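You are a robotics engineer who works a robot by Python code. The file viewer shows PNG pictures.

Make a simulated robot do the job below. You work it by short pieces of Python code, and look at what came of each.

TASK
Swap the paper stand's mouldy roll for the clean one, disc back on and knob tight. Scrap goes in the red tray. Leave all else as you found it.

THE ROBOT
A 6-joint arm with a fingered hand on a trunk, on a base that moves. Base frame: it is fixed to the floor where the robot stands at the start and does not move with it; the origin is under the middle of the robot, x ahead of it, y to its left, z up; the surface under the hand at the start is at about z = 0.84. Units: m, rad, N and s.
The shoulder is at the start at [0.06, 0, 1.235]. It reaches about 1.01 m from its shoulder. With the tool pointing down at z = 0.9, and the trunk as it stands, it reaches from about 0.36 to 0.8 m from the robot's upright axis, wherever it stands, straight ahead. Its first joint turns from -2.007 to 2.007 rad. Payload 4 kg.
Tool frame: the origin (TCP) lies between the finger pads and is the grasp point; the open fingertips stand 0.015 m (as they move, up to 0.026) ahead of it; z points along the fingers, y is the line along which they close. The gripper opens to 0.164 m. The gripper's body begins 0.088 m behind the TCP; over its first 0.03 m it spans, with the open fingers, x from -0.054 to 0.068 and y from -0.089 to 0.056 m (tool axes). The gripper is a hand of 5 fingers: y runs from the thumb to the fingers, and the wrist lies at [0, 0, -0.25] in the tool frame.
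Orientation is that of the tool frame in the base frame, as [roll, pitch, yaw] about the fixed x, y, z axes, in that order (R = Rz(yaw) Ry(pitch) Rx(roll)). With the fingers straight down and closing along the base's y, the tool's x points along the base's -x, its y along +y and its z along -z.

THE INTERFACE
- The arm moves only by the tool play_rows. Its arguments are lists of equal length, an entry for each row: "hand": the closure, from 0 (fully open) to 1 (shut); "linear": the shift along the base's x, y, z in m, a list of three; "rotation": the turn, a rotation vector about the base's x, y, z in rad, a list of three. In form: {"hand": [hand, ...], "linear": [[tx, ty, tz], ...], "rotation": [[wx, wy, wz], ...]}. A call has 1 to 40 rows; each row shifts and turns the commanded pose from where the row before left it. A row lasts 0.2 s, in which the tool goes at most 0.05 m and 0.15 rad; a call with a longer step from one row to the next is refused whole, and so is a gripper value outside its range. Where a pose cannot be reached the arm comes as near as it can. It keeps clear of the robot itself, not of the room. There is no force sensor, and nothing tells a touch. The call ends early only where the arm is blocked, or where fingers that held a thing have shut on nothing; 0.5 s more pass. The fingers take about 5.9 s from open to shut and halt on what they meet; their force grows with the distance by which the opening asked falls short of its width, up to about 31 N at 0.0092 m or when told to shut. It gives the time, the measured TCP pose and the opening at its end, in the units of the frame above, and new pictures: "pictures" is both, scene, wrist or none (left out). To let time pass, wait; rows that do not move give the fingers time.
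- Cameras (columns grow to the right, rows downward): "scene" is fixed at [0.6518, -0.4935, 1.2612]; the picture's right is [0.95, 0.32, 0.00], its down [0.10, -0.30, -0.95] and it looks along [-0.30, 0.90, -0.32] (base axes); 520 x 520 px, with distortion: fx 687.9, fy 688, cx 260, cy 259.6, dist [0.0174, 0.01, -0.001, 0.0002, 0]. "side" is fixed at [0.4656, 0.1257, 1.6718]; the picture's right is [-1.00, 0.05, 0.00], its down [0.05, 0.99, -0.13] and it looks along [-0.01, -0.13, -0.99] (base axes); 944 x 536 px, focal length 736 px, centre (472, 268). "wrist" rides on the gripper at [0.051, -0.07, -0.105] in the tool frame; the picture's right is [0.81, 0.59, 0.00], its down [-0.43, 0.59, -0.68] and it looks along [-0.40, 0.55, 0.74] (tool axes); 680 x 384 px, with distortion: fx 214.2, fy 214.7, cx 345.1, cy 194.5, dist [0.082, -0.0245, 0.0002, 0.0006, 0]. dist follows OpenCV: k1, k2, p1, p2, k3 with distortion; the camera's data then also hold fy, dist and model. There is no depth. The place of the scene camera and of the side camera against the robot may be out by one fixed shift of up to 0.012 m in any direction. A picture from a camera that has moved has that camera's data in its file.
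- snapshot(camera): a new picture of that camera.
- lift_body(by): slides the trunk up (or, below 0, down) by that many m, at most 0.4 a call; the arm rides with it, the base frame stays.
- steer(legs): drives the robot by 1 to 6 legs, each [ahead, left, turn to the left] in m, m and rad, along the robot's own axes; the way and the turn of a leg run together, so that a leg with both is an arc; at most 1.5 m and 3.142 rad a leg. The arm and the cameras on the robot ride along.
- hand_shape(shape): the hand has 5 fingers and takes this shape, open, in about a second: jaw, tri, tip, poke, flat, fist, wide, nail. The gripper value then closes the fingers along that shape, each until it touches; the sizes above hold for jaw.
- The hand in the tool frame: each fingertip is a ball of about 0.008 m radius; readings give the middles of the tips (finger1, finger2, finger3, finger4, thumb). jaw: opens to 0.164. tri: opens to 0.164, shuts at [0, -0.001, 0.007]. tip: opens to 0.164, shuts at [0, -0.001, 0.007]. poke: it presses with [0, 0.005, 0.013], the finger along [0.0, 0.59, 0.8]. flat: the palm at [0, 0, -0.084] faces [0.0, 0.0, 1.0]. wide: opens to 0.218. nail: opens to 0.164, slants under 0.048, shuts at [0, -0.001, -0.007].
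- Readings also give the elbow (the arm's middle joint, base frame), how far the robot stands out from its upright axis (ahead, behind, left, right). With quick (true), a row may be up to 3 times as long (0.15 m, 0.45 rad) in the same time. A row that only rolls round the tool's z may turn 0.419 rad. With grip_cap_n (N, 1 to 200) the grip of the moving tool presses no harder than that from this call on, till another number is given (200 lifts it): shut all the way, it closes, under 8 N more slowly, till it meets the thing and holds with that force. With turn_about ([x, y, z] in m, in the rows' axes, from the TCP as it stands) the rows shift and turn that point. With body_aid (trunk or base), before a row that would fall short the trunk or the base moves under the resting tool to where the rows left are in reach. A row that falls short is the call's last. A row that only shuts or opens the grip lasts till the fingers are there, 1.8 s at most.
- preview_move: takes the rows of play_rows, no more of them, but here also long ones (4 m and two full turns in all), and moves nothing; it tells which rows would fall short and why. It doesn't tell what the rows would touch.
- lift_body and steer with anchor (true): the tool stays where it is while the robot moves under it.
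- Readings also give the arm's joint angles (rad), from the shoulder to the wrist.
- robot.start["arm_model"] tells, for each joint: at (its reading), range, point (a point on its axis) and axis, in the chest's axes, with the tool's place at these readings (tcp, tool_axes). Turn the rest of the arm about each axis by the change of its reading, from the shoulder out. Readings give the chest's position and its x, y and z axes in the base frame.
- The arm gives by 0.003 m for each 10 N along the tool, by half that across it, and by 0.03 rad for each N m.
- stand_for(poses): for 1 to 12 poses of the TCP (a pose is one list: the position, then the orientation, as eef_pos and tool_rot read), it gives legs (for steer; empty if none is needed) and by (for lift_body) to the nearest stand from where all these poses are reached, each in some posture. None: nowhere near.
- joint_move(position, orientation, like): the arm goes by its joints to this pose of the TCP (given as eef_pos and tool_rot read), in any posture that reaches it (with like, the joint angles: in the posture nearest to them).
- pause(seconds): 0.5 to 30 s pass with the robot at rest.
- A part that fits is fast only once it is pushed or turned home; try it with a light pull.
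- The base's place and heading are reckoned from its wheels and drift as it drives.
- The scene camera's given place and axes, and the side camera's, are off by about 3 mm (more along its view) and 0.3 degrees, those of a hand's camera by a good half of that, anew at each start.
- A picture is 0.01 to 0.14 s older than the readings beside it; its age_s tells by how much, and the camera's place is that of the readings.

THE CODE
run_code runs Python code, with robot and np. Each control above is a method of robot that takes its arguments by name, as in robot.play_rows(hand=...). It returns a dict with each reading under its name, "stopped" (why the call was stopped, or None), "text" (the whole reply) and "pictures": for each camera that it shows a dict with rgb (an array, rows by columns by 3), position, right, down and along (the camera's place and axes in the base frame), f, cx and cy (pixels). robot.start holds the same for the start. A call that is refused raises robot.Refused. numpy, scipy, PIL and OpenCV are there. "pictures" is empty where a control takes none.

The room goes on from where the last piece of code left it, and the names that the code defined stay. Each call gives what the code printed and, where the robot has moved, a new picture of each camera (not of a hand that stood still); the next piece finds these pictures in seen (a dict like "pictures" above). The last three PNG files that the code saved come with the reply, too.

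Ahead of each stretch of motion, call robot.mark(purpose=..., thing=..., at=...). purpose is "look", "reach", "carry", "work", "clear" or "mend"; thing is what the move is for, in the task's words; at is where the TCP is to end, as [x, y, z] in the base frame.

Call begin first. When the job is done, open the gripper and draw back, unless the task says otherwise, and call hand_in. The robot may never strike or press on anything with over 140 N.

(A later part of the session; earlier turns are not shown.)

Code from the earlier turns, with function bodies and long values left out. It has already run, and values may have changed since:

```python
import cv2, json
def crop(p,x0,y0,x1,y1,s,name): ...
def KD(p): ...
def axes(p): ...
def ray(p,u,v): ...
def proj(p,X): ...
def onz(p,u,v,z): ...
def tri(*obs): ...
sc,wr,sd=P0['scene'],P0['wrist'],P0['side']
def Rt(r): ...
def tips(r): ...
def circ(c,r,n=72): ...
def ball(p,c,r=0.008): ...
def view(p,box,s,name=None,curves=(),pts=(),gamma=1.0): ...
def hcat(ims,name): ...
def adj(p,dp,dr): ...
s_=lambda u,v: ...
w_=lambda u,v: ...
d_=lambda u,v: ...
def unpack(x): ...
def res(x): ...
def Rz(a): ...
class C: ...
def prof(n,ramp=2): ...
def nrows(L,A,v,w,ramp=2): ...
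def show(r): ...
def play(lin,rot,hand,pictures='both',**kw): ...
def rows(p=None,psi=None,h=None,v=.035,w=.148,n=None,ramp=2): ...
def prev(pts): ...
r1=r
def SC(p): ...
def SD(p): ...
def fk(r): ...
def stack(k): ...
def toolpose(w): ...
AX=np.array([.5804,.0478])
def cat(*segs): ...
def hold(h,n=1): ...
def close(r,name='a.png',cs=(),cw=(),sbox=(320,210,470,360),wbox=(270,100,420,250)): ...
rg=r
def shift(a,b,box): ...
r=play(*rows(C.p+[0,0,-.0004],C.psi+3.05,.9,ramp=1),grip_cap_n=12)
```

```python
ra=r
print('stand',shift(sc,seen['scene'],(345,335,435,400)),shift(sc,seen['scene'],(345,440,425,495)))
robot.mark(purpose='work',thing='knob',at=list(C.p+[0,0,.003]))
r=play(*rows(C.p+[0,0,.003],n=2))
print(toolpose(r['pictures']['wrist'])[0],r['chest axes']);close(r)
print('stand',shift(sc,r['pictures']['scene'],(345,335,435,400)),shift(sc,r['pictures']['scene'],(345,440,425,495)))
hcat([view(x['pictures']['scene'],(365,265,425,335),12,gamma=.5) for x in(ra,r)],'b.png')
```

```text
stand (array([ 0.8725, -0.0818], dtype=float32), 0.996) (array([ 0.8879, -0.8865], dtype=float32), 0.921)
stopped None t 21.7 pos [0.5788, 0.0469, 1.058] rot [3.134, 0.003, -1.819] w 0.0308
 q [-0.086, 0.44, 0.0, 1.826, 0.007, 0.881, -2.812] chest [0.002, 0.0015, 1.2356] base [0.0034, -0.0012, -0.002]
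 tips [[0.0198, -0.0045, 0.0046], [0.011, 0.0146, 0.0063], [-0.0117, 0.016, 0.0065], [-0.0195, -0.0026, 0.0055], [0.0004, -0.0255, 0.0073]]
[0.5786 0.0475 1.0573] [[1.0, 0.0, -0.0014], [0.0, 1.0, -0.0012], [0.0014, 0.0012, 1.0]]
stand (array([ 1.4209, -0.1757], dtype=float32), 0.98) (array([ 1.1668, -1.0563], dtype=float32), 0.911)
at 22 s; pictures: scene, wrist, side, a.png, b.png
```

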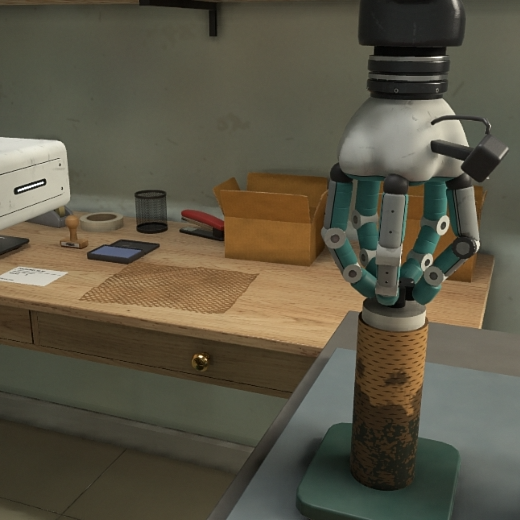

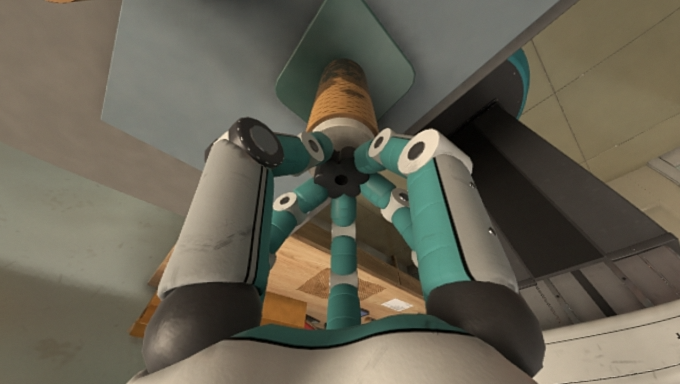

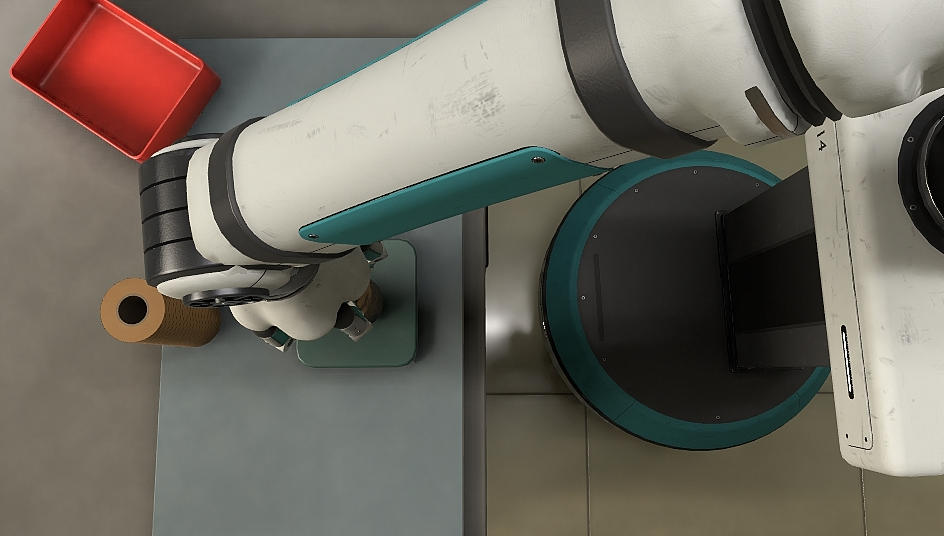

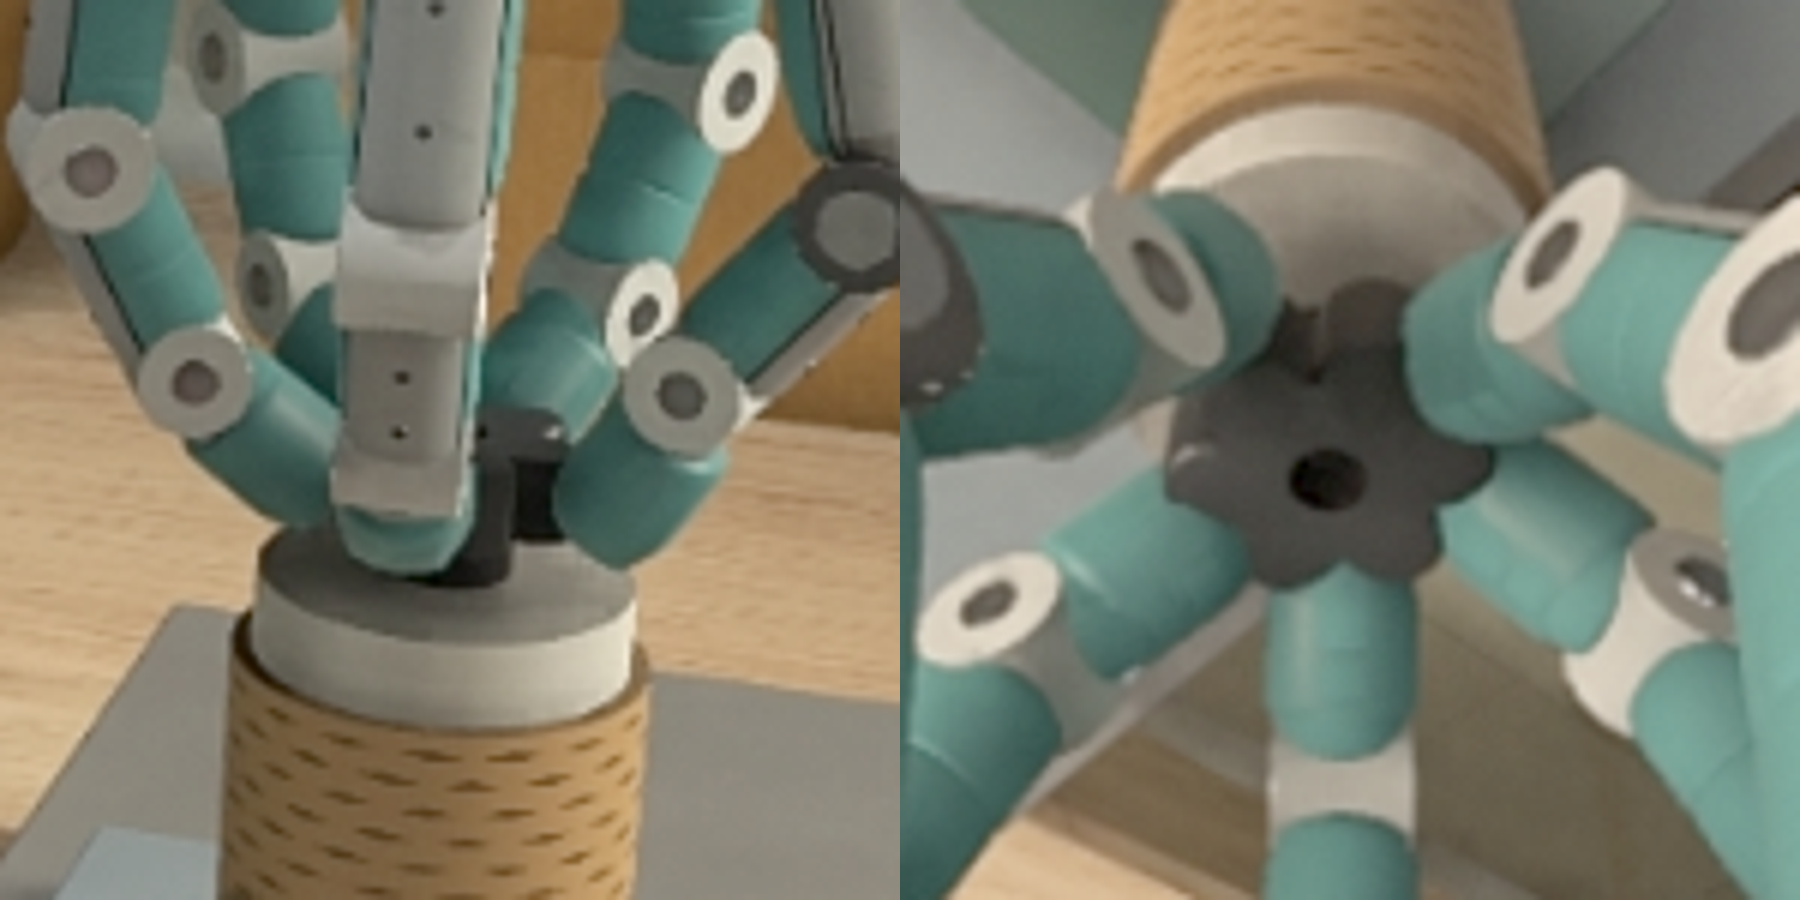

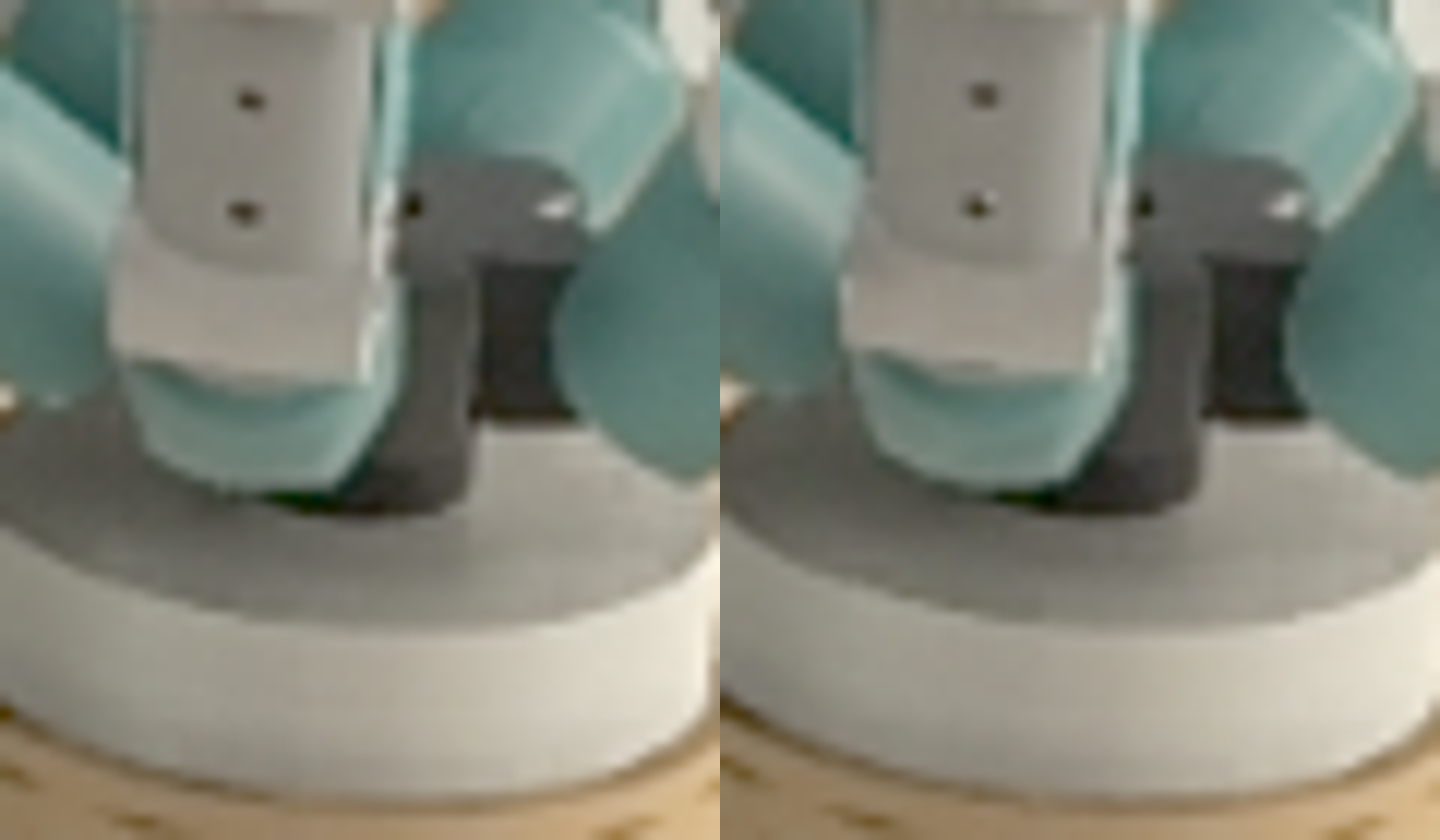

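```python
robot.mark(purpose='reach',thing='knob',at=[*AX,1.0555])
r=play(*rows((*AX,1.0555),None,.68,n=5),pictures='none')
r=play(*rows(None,-4.40,.68,w=.40,ramp=1))
print(toolpose(r['pictures']['wrist'])[0],r['chest axes']);close(r)
print('stand',shift(sc,r['pictures']['scene'],(345,335,435,400)))
hcat([view(x['pictures']['scene'],(365,265,425,335),12,gamma=.5) for x in(r1,r)],'b.png')
```

```text
stopped None t 24.3 pos [0.5812, 0.0472, 1.0566] rot [3.138, 0.001, -1.824] w 0.0512
 q [-0.087, 0.443, 0.0, 1.824, 0.005, 0.874, -2.805] chest [0.0022, 0.0013, 1.2357] base [0.0034, -0.0012, -0.002]
 tips [[0.0317, -0.0097, 0.0058], [0.0202, 0.0271, 0.0078], [-0.0196, 0.0265, 0.0079], [-0.033, -0.011, 0.0074], [0.0003, -0.0343, 0.0069]]
stopped None t 27.9 pos [0.5808, 0.0467, 1.0569] rot [3.141, -0.001, -1.262] w 0.0512
 q [-0.089, 0.442, 0.0, 1.826, 0.0, 0.873, 2.922] chest [0.0021, 0.0012, 1.2357] base [0.0034, -0.0012, -0.002]
 tips [[0.033, -0.0099, 0.006], [0.0202, 0.0271, 0.0078], [-0.0196, 0.0265, 0.0079], [-0.033, -0.011, 0.0074], [0.0003, -0.0343, 0.0069]]
[0.5808 0.0479 1.0577] [[1.0, 0.0, -0.0015], [0.0, 1.0, -0.001], [0.0015, 0.001, 1.0]]
stand (array([0.0453, 0.1514], dtype=float32), 0.997)
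at 28 s; pictures: scene, wrist, side, a.png, b.png
```

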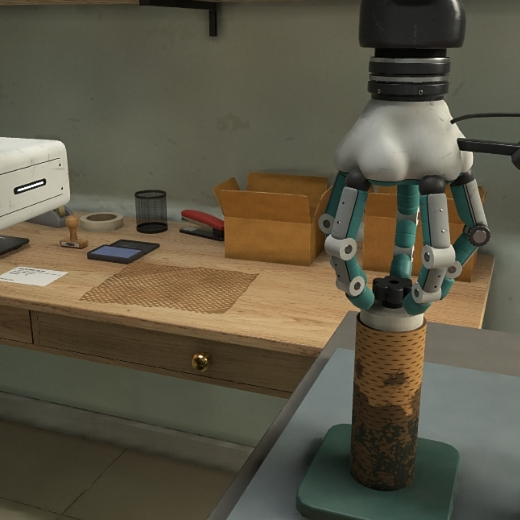

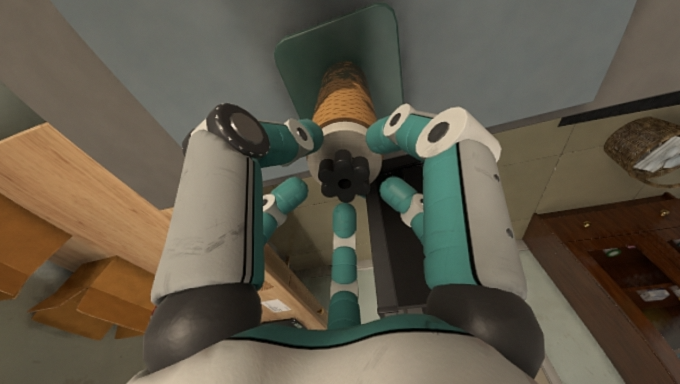

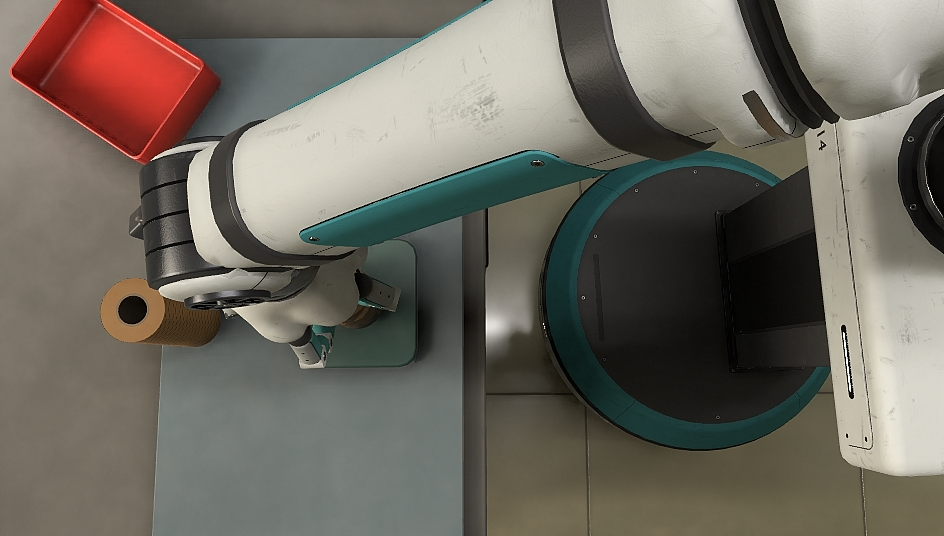

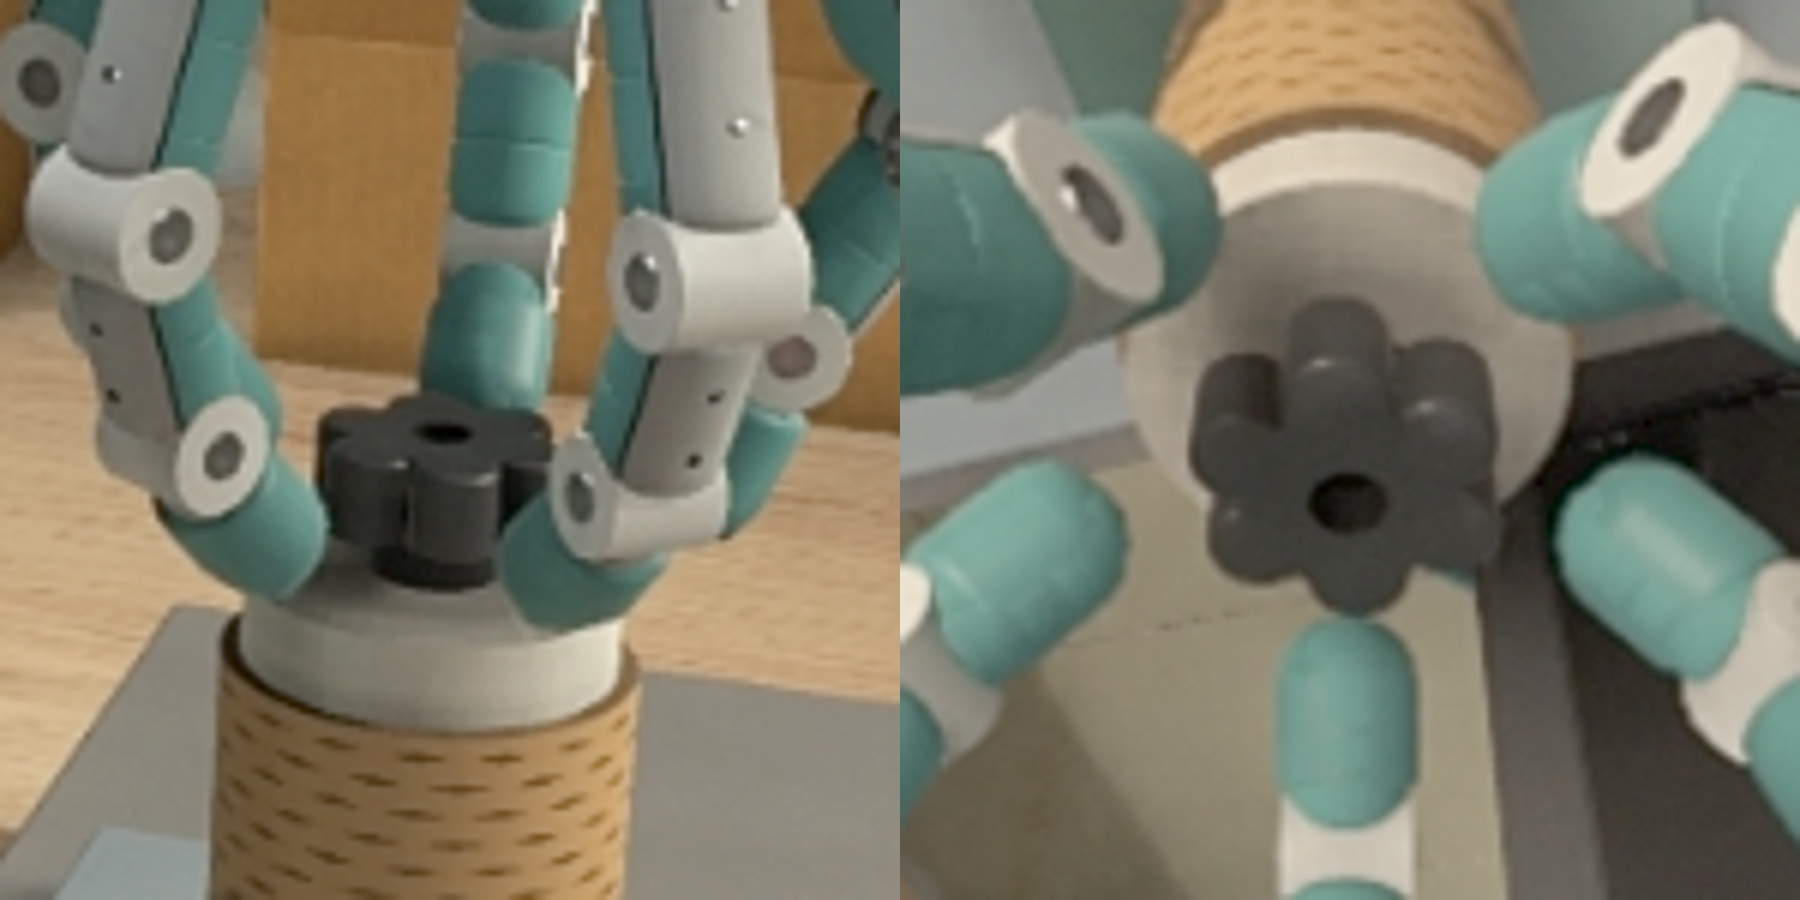

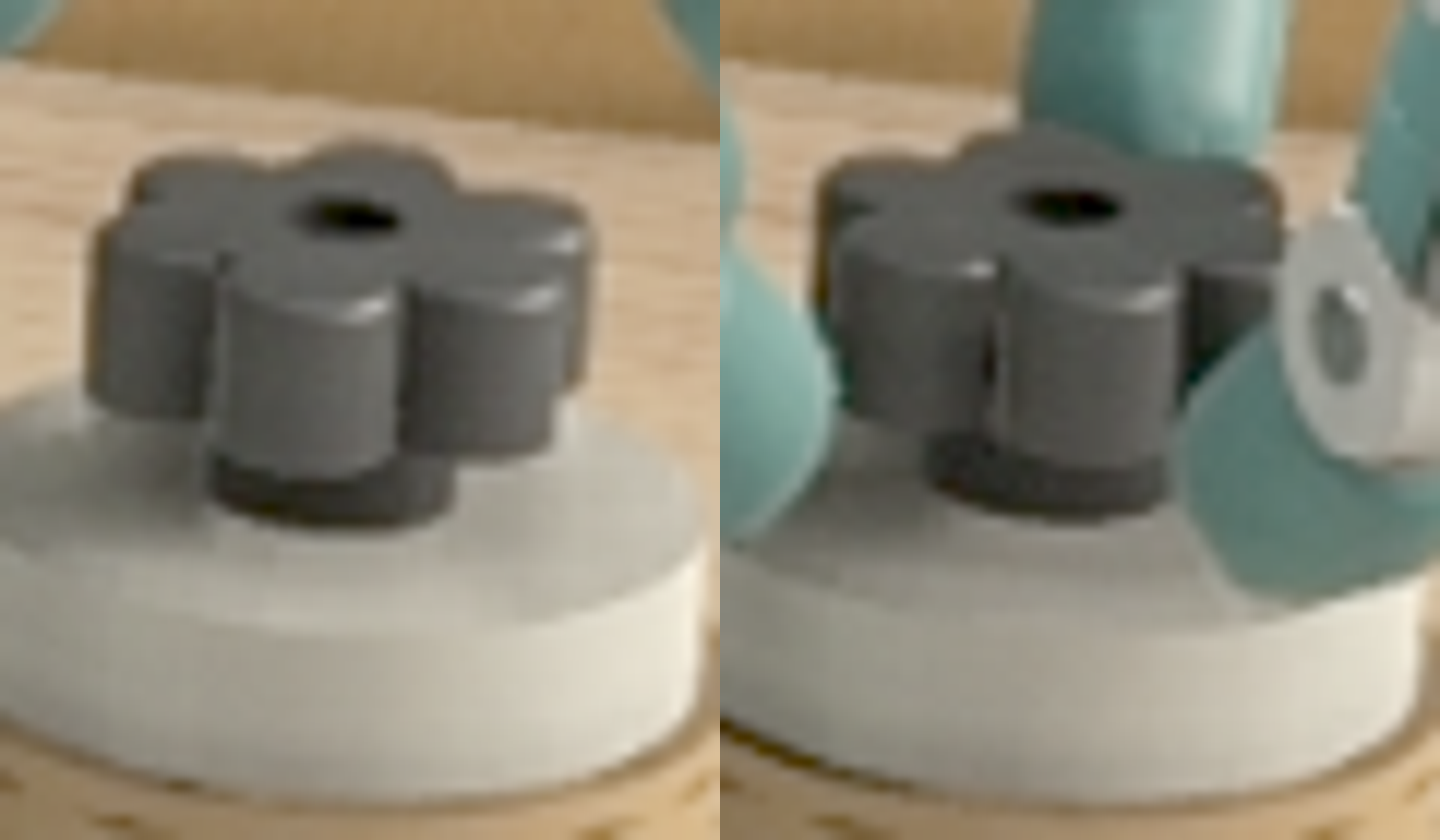

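```python
def est(r):
    return (np.array(r['eef_pos'])+toolpose(r['pictures']['wrist'])[0])/2
C.p=est(r)
robot.mark(purpose='work',thing='knob',at=[*AX,1.057])
r=play(*cat(rows((.5801,.0475,1.0557),None,.76,n=3),hold(.88),hold(.88,1)),grip_cap_n=10)
close(r,'b.png');print(est(r))
r=play(*rows(C.p+[0,0,.0009],1.36,.88,n=40,ramp=1))
print(est(r),r['chest axes']);close(r)
print('stand',shift(sc,r['pictures']['scene'],(345,335,435,400)))
```

```text
stopped None t 29.9 pos [0.5797, 0.0466, 1.055] rot [3.14, -0.001, -1.256] w 0.0381
 q [-0.087, 0.443, 0.0, 1.829, -0.002, 0.869, 2.916] chest [0.0021, 0.0012, 1.2357] base [0.0034, -0.0012, -0.002]
 tips [[0.0207, -0.0075, 0.0039], [0.0139, 0.0179, 0.0044], [-0.0145, 0.0187, 0.0033], [-0.0223, -0.0082, 0.0041], [0.0004, -0.0223, 0.0045]]
[0.5794 0.047  1.055 ]
stopped None t 38.5 pos [0.5802, 0.0457, 1.0546] rot [3.138, -0.001, -1.785] w 0.0379
 q [-0.087, 0.445, 0.0, 1.827, 0.003, 0.873, -2.845] chest [0.0017, 0.0014, 1.2357] base [0.0034, -0.0012, -0.002]
 tips [[0.0214, -0.0067, 0.004], [0.014, 0.0186, 0.0042], [-0.0123, 0.0187, 0.0046], [-0.0218, -0.0076, 0.0028], [0.0001, -0.0208, 0.0044]]
[0.5802 0.0469 1.0549] [[1.0, 0.0, -0.0012], [0.0, 1.0, -0.0011], [0.0012, 0.0011, 1.0]]
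stand (array([0.0875, 0.1724], dtype=float32), 0.997)
at 38 s; pictures: scene, wrist, side, b.png, a.png
```

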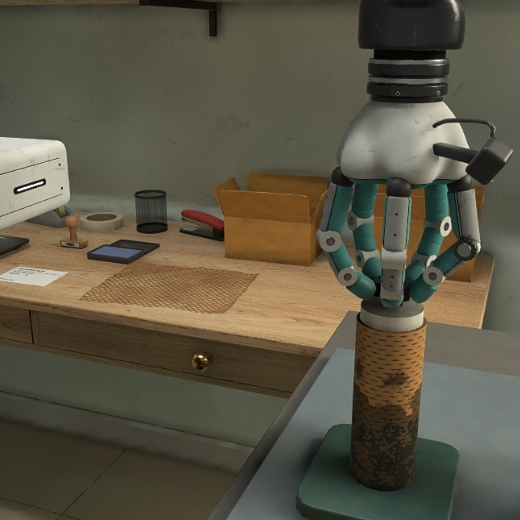

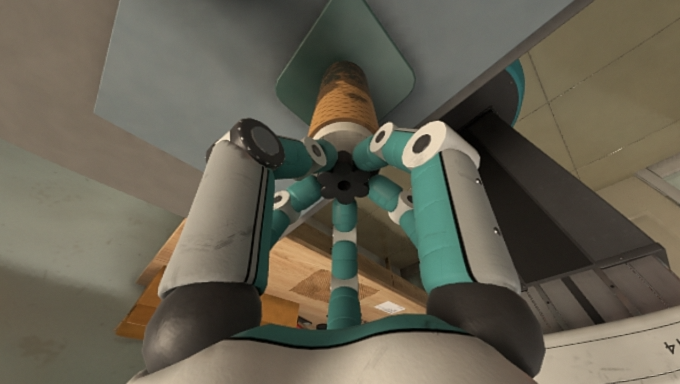

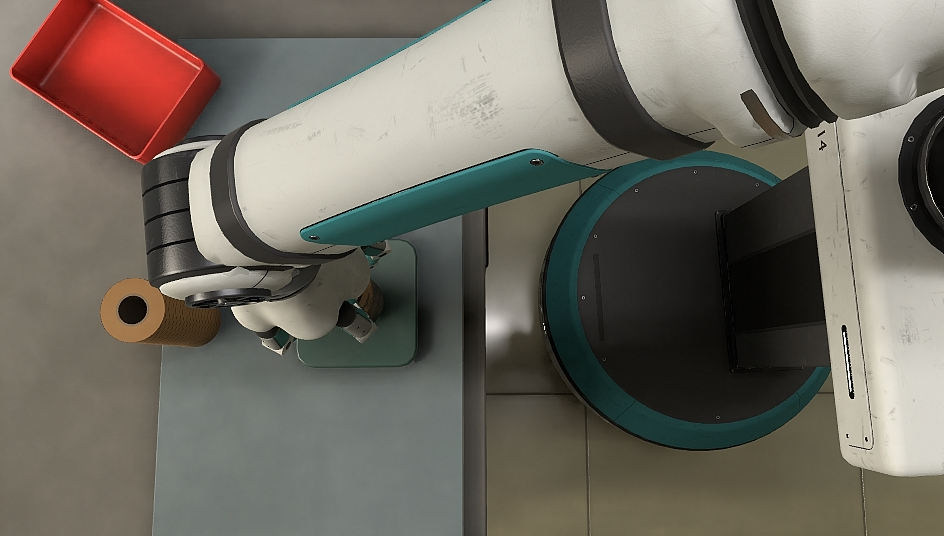

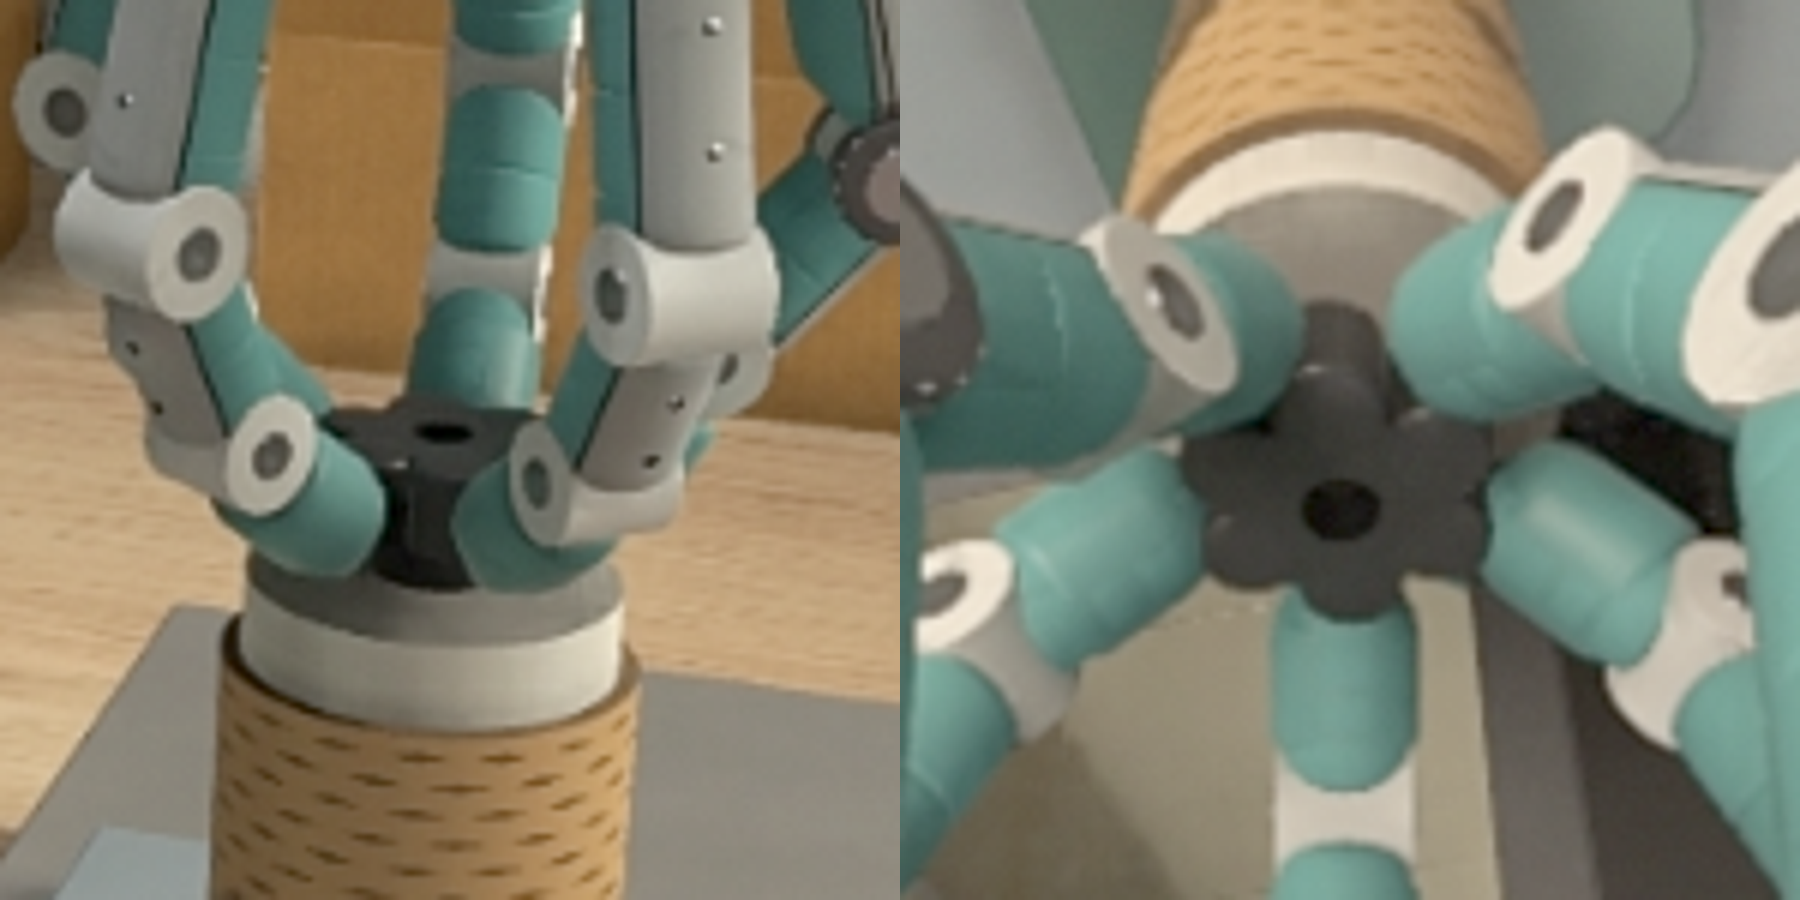

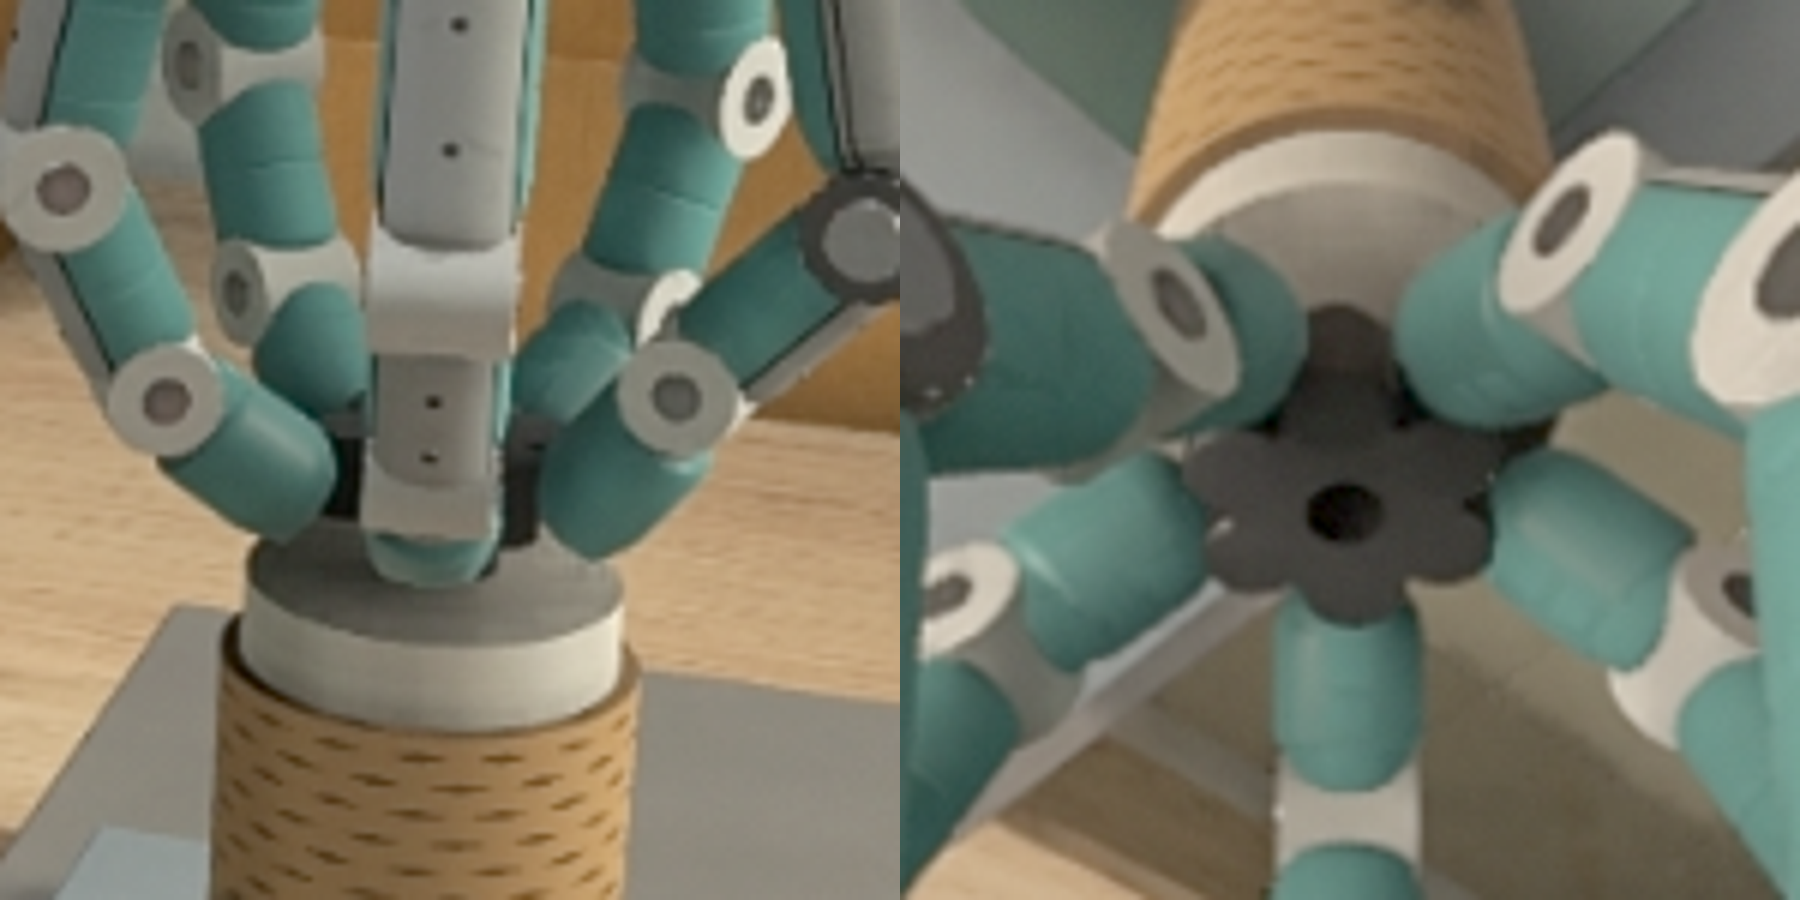

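```python
ra=r
robot.mark(purpose='work',thing='knob',at=list(C.p+[0,0,.003]))
r=play(*rows(C.p+[0,0,.003],n=2))
print(est(r),r['chest axes']);close(r)
print('stand',shift(sc,r['pictures']['scene'],(345,335,435,400)),'hand',shift(ra['pictures']['scene'],r['pictures']['scene'],(378,250,410,305)))
hcat([view(x['pictures']['scene'],(365,265,425,335),12,gamma=.5) for x in(ra,r)],'b.png')
```

```text
stopped None t 39.1 pos [0.5801, 0.0457, 1.055] rot [3.137, -0.001, -1.785] w 0.0379
 q [-0.087, 0.443, 0.0, 1.827, 0.003, 0.874, -2.845] chest [0.0022, 0.0015, 1.2356] base [0.0034, -0.0012, -0.002]
 tips [[0.0214, -0.0073, 0.0041], [0.014, 0.0186, 0.0042], [-0.0148, 0.0186, 0.0039], [-0.0218, -0.0076, 0.0028], [0.0001, -0.0208, 0.0044]]
[0.5801 0.0469 1.0553] [[1.0, 0.0, -0.0016], [0.0, 1.0, -0.0012], [0.0016, 0.0012, 1.0]]
stand (array([0.0745, 0.189 ], dtype=float32), 0.996) hand (array([ 0.0642, -0.4089], dtype=float32), 0.984)
at 39 s; pictures: scene, wrist, side, a.png, b.png
```

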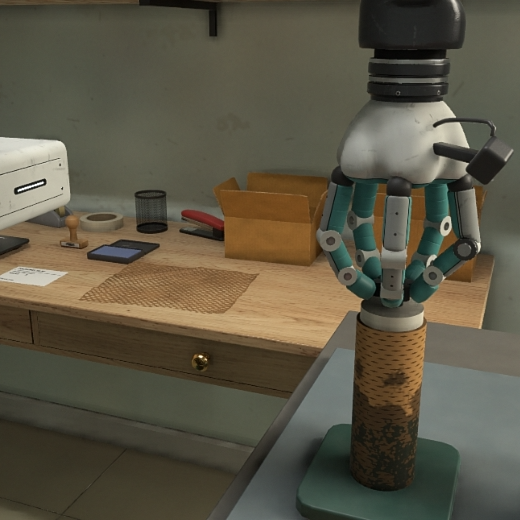

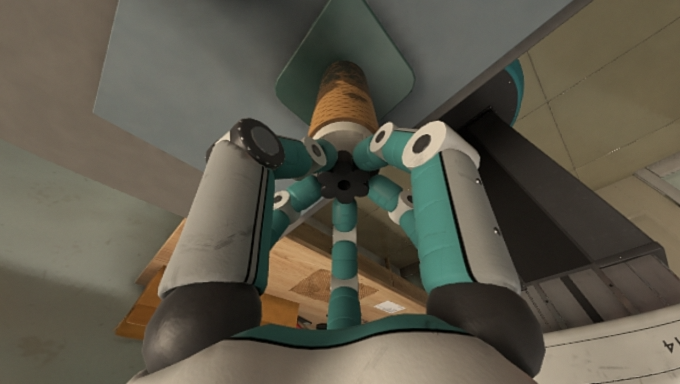

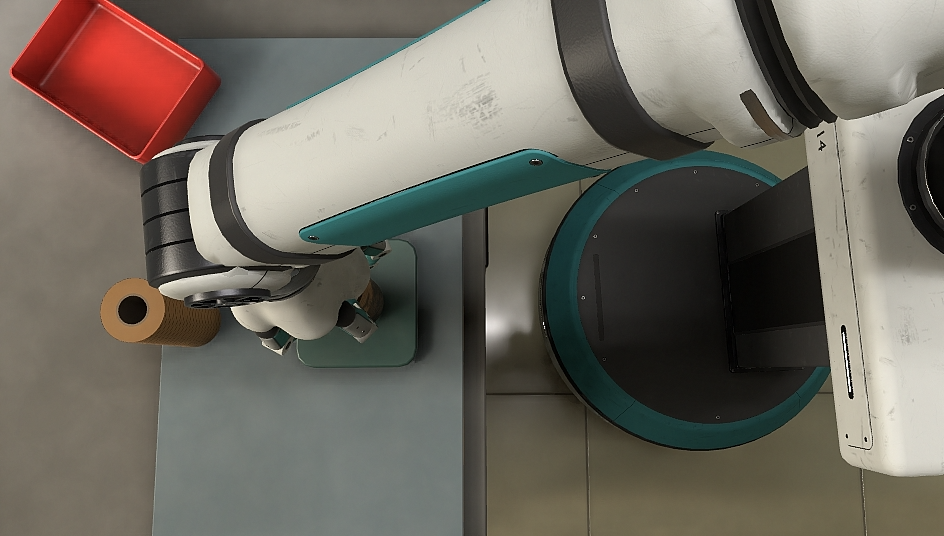

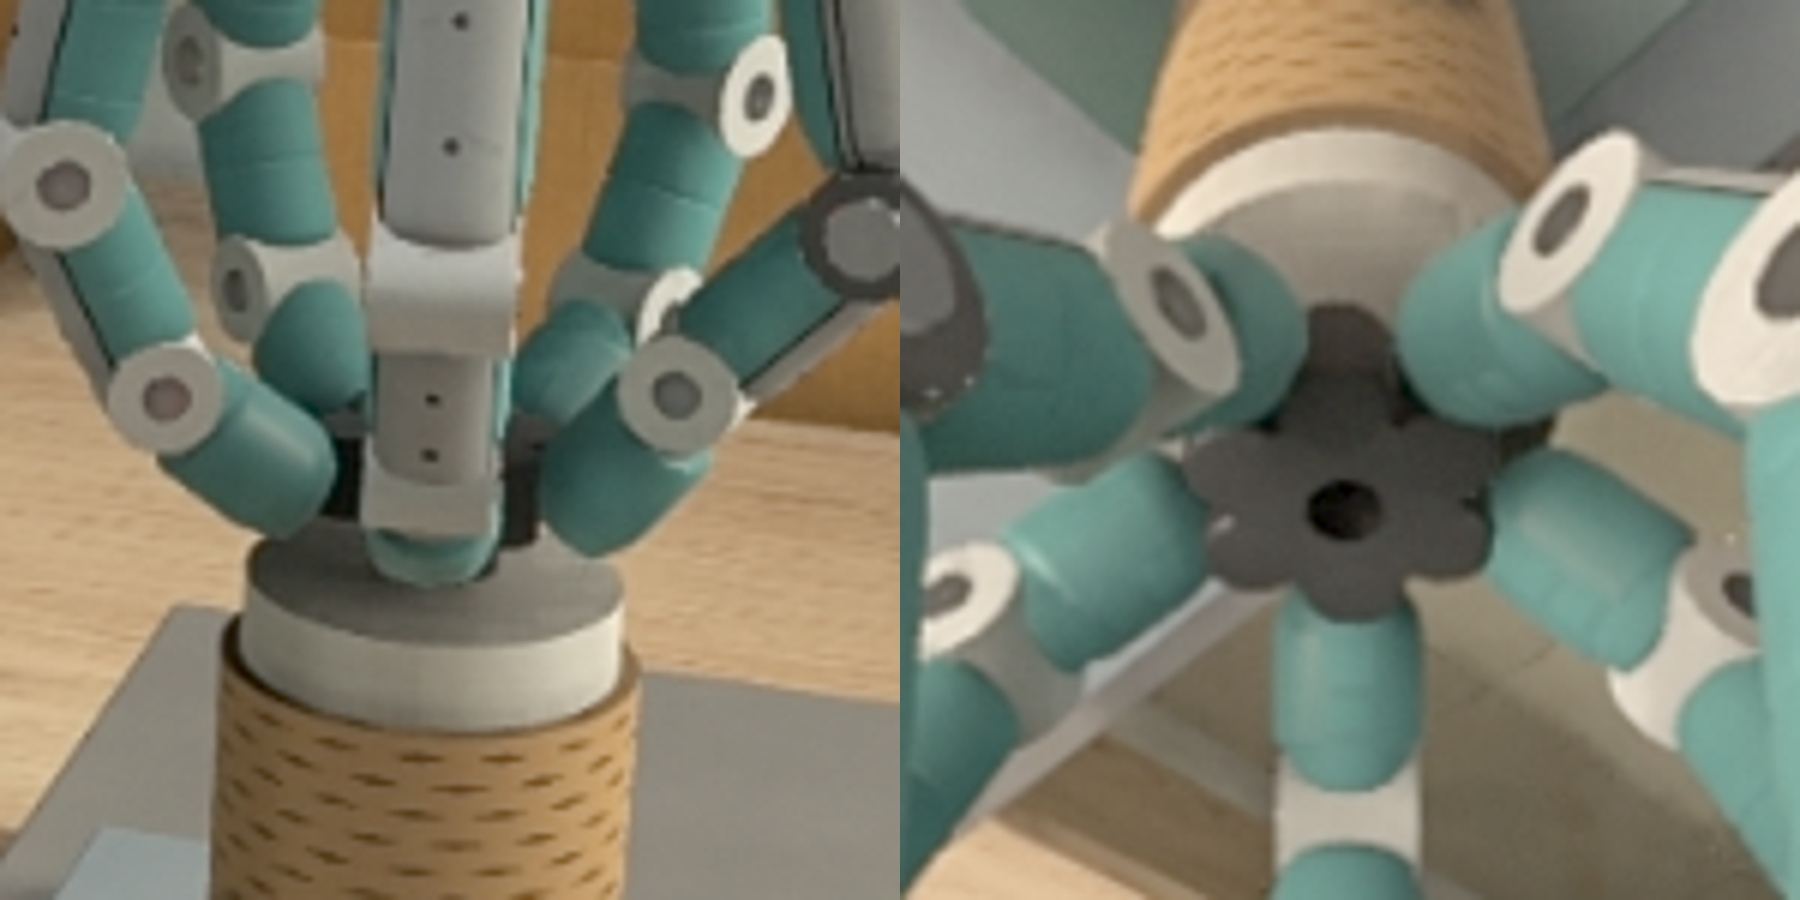

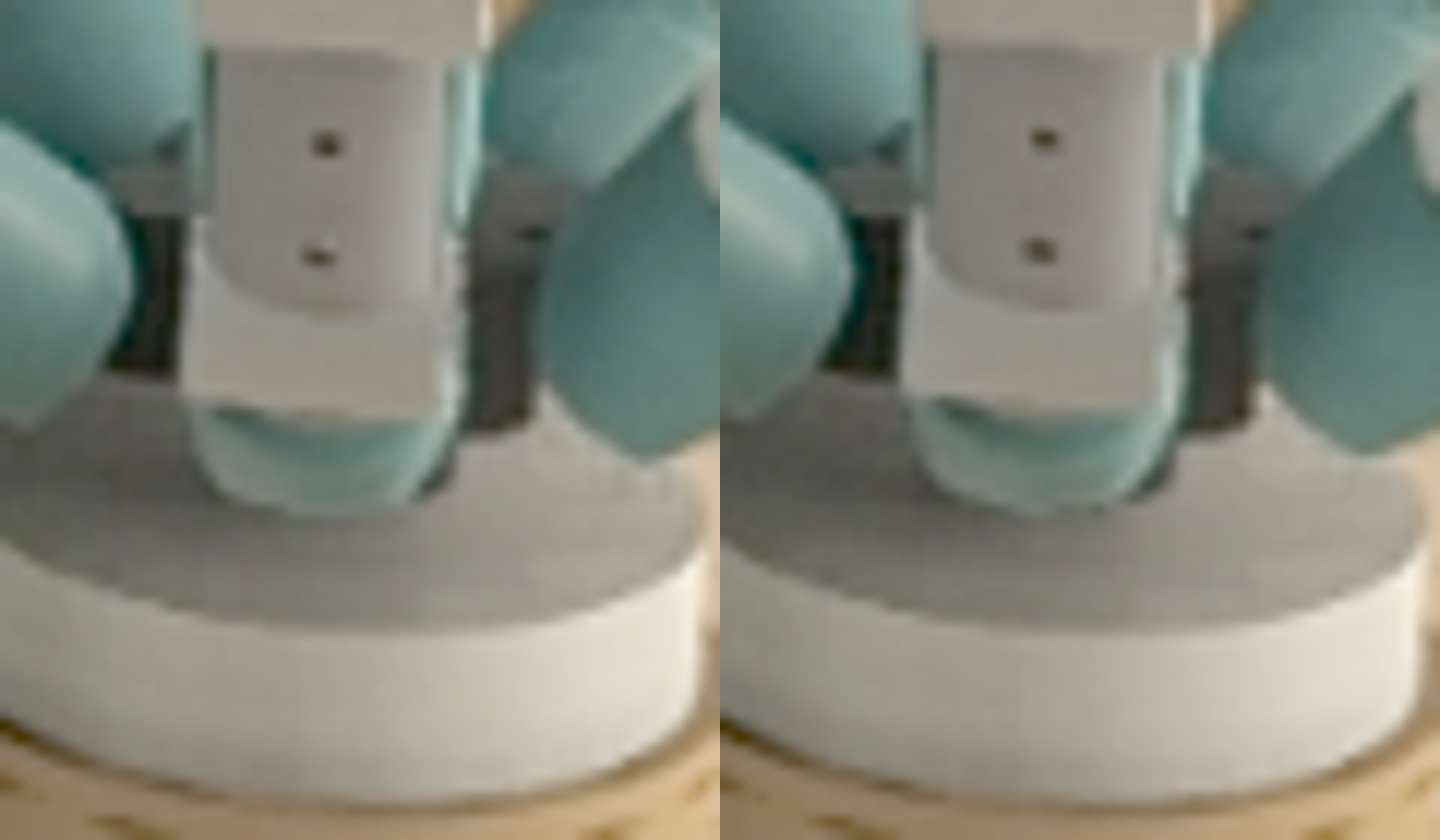

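```python
robot.mark(purpose='reach',thing='knob',at=[*AX,1.0568])
r=play(*cat(rows(C.p+[0,0,-.003],None,.69,n=4),(np.zeros((15,3)),np.outer(prof(15,1),[0,0,-5.236]),np.full(15,.69))))
rb=r;print(est(r),C.p)
hcat([view(x['pictures']['scene'],(365,265,425,335),12,gamma=.5) for x in(r1,r)],'b.png');close(r,'c.png')
e=est(r);d=np.array([.5801,.0472,1.0562])-e;d[np.abs(d)<.0008]=0;print(d)
robot.mark(purpose='work',thing='knob',at=[*AX,1.060])
C.p=e
r=play(*cat(rows(C.p+d,None,.76,n=2),hold(.88),hold(.88,1)),grip_cap_n=10,pictures='none')
L,W,H=rows(C.p+[0,0,.0009],1.36,.88,ramp=1);L[-4:,2]+=.0007
r=play(L,W,H)
print(est(r),C.p,r['chest axes']);close(r)
print('stand',shift(sc,r['pictures']['scene'],(345,335,435,400)))
```

```text
stopped None t 44.2 pos [0.5806, 0.0453, 1.0544] rot [3.139, 0.002, -0.744] w 0.0512
 q [-0.087, 0.443, 0.0, 1.827, 0.002, 0.871, 2.402] chest [0.0022, 0.0012, 1.2357] base [0.0034, -0.0012, -0.002]
 tips [[0.031, -0.0094, 0.0065], [0.0201, 0.0273, 0.0074], [-0.0198, 0.0267, 0.007], [-0.0313, -0.0097, 0.0074], [-0.0004, -0.0328, 0.0057]]
[0.5797 0.0461 1.0555] [0.5801 0.0475 1.0566]
[0.     0.0011 0.    ]
stopped None t 46.3 pos [0.5802, 0.0477, 1.0534] rot [3.14, 0.001, -0.741] w 0.0322
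 q [-0.091, 0.445, 0.0, 1.829, 0.0, 0.869, 2.4] chest [0.0025, 0.0019, 1.2348] base [0.0034, -0.0012, -0.002]
 tips [[0.0202, -0.0068, 0.0056], [0.0151, 0.0188, 0.0058], [-0.0156, 0.0197, 0.0062], [-0.0213, -0.0062, 0.0048], [0.0005, -0.0199, 0.005]]
stopped None t 54.1 pos [0.581, 0.0473, 1.056] rot [3.141, -0.004, -1.782] w 0.0311
 q [-0.091, 0.442, 0.0, 1.829, -0.005, 0.871, -2.836] chest [0.003, 0.0016, 1.2347] base [0.0034, -0.0012, -0.002]
 tips [[0.0206, -0.0076, 0.0062], [0.0147, 0.018, 0.0061], [-0.0137, 0.0193, 0.0048], [-0.0203, -0.0076, 0.0048], [0.0004, -0.0203, 0.0054]]
[0.5807 0.0476 1.056 ] [0.5797 0.0472 1.0592] [[1.0, -0.0001, -0.0022], [0.0001, 1.0, -0.0006], [0.0022, 0.0006, 1.0]]
stand (array([0.0855, 0.13  ], dtype=float32), 0.997)
at 54 s; pictures: scene, wrist, side, b.png, c.png, a.png
```

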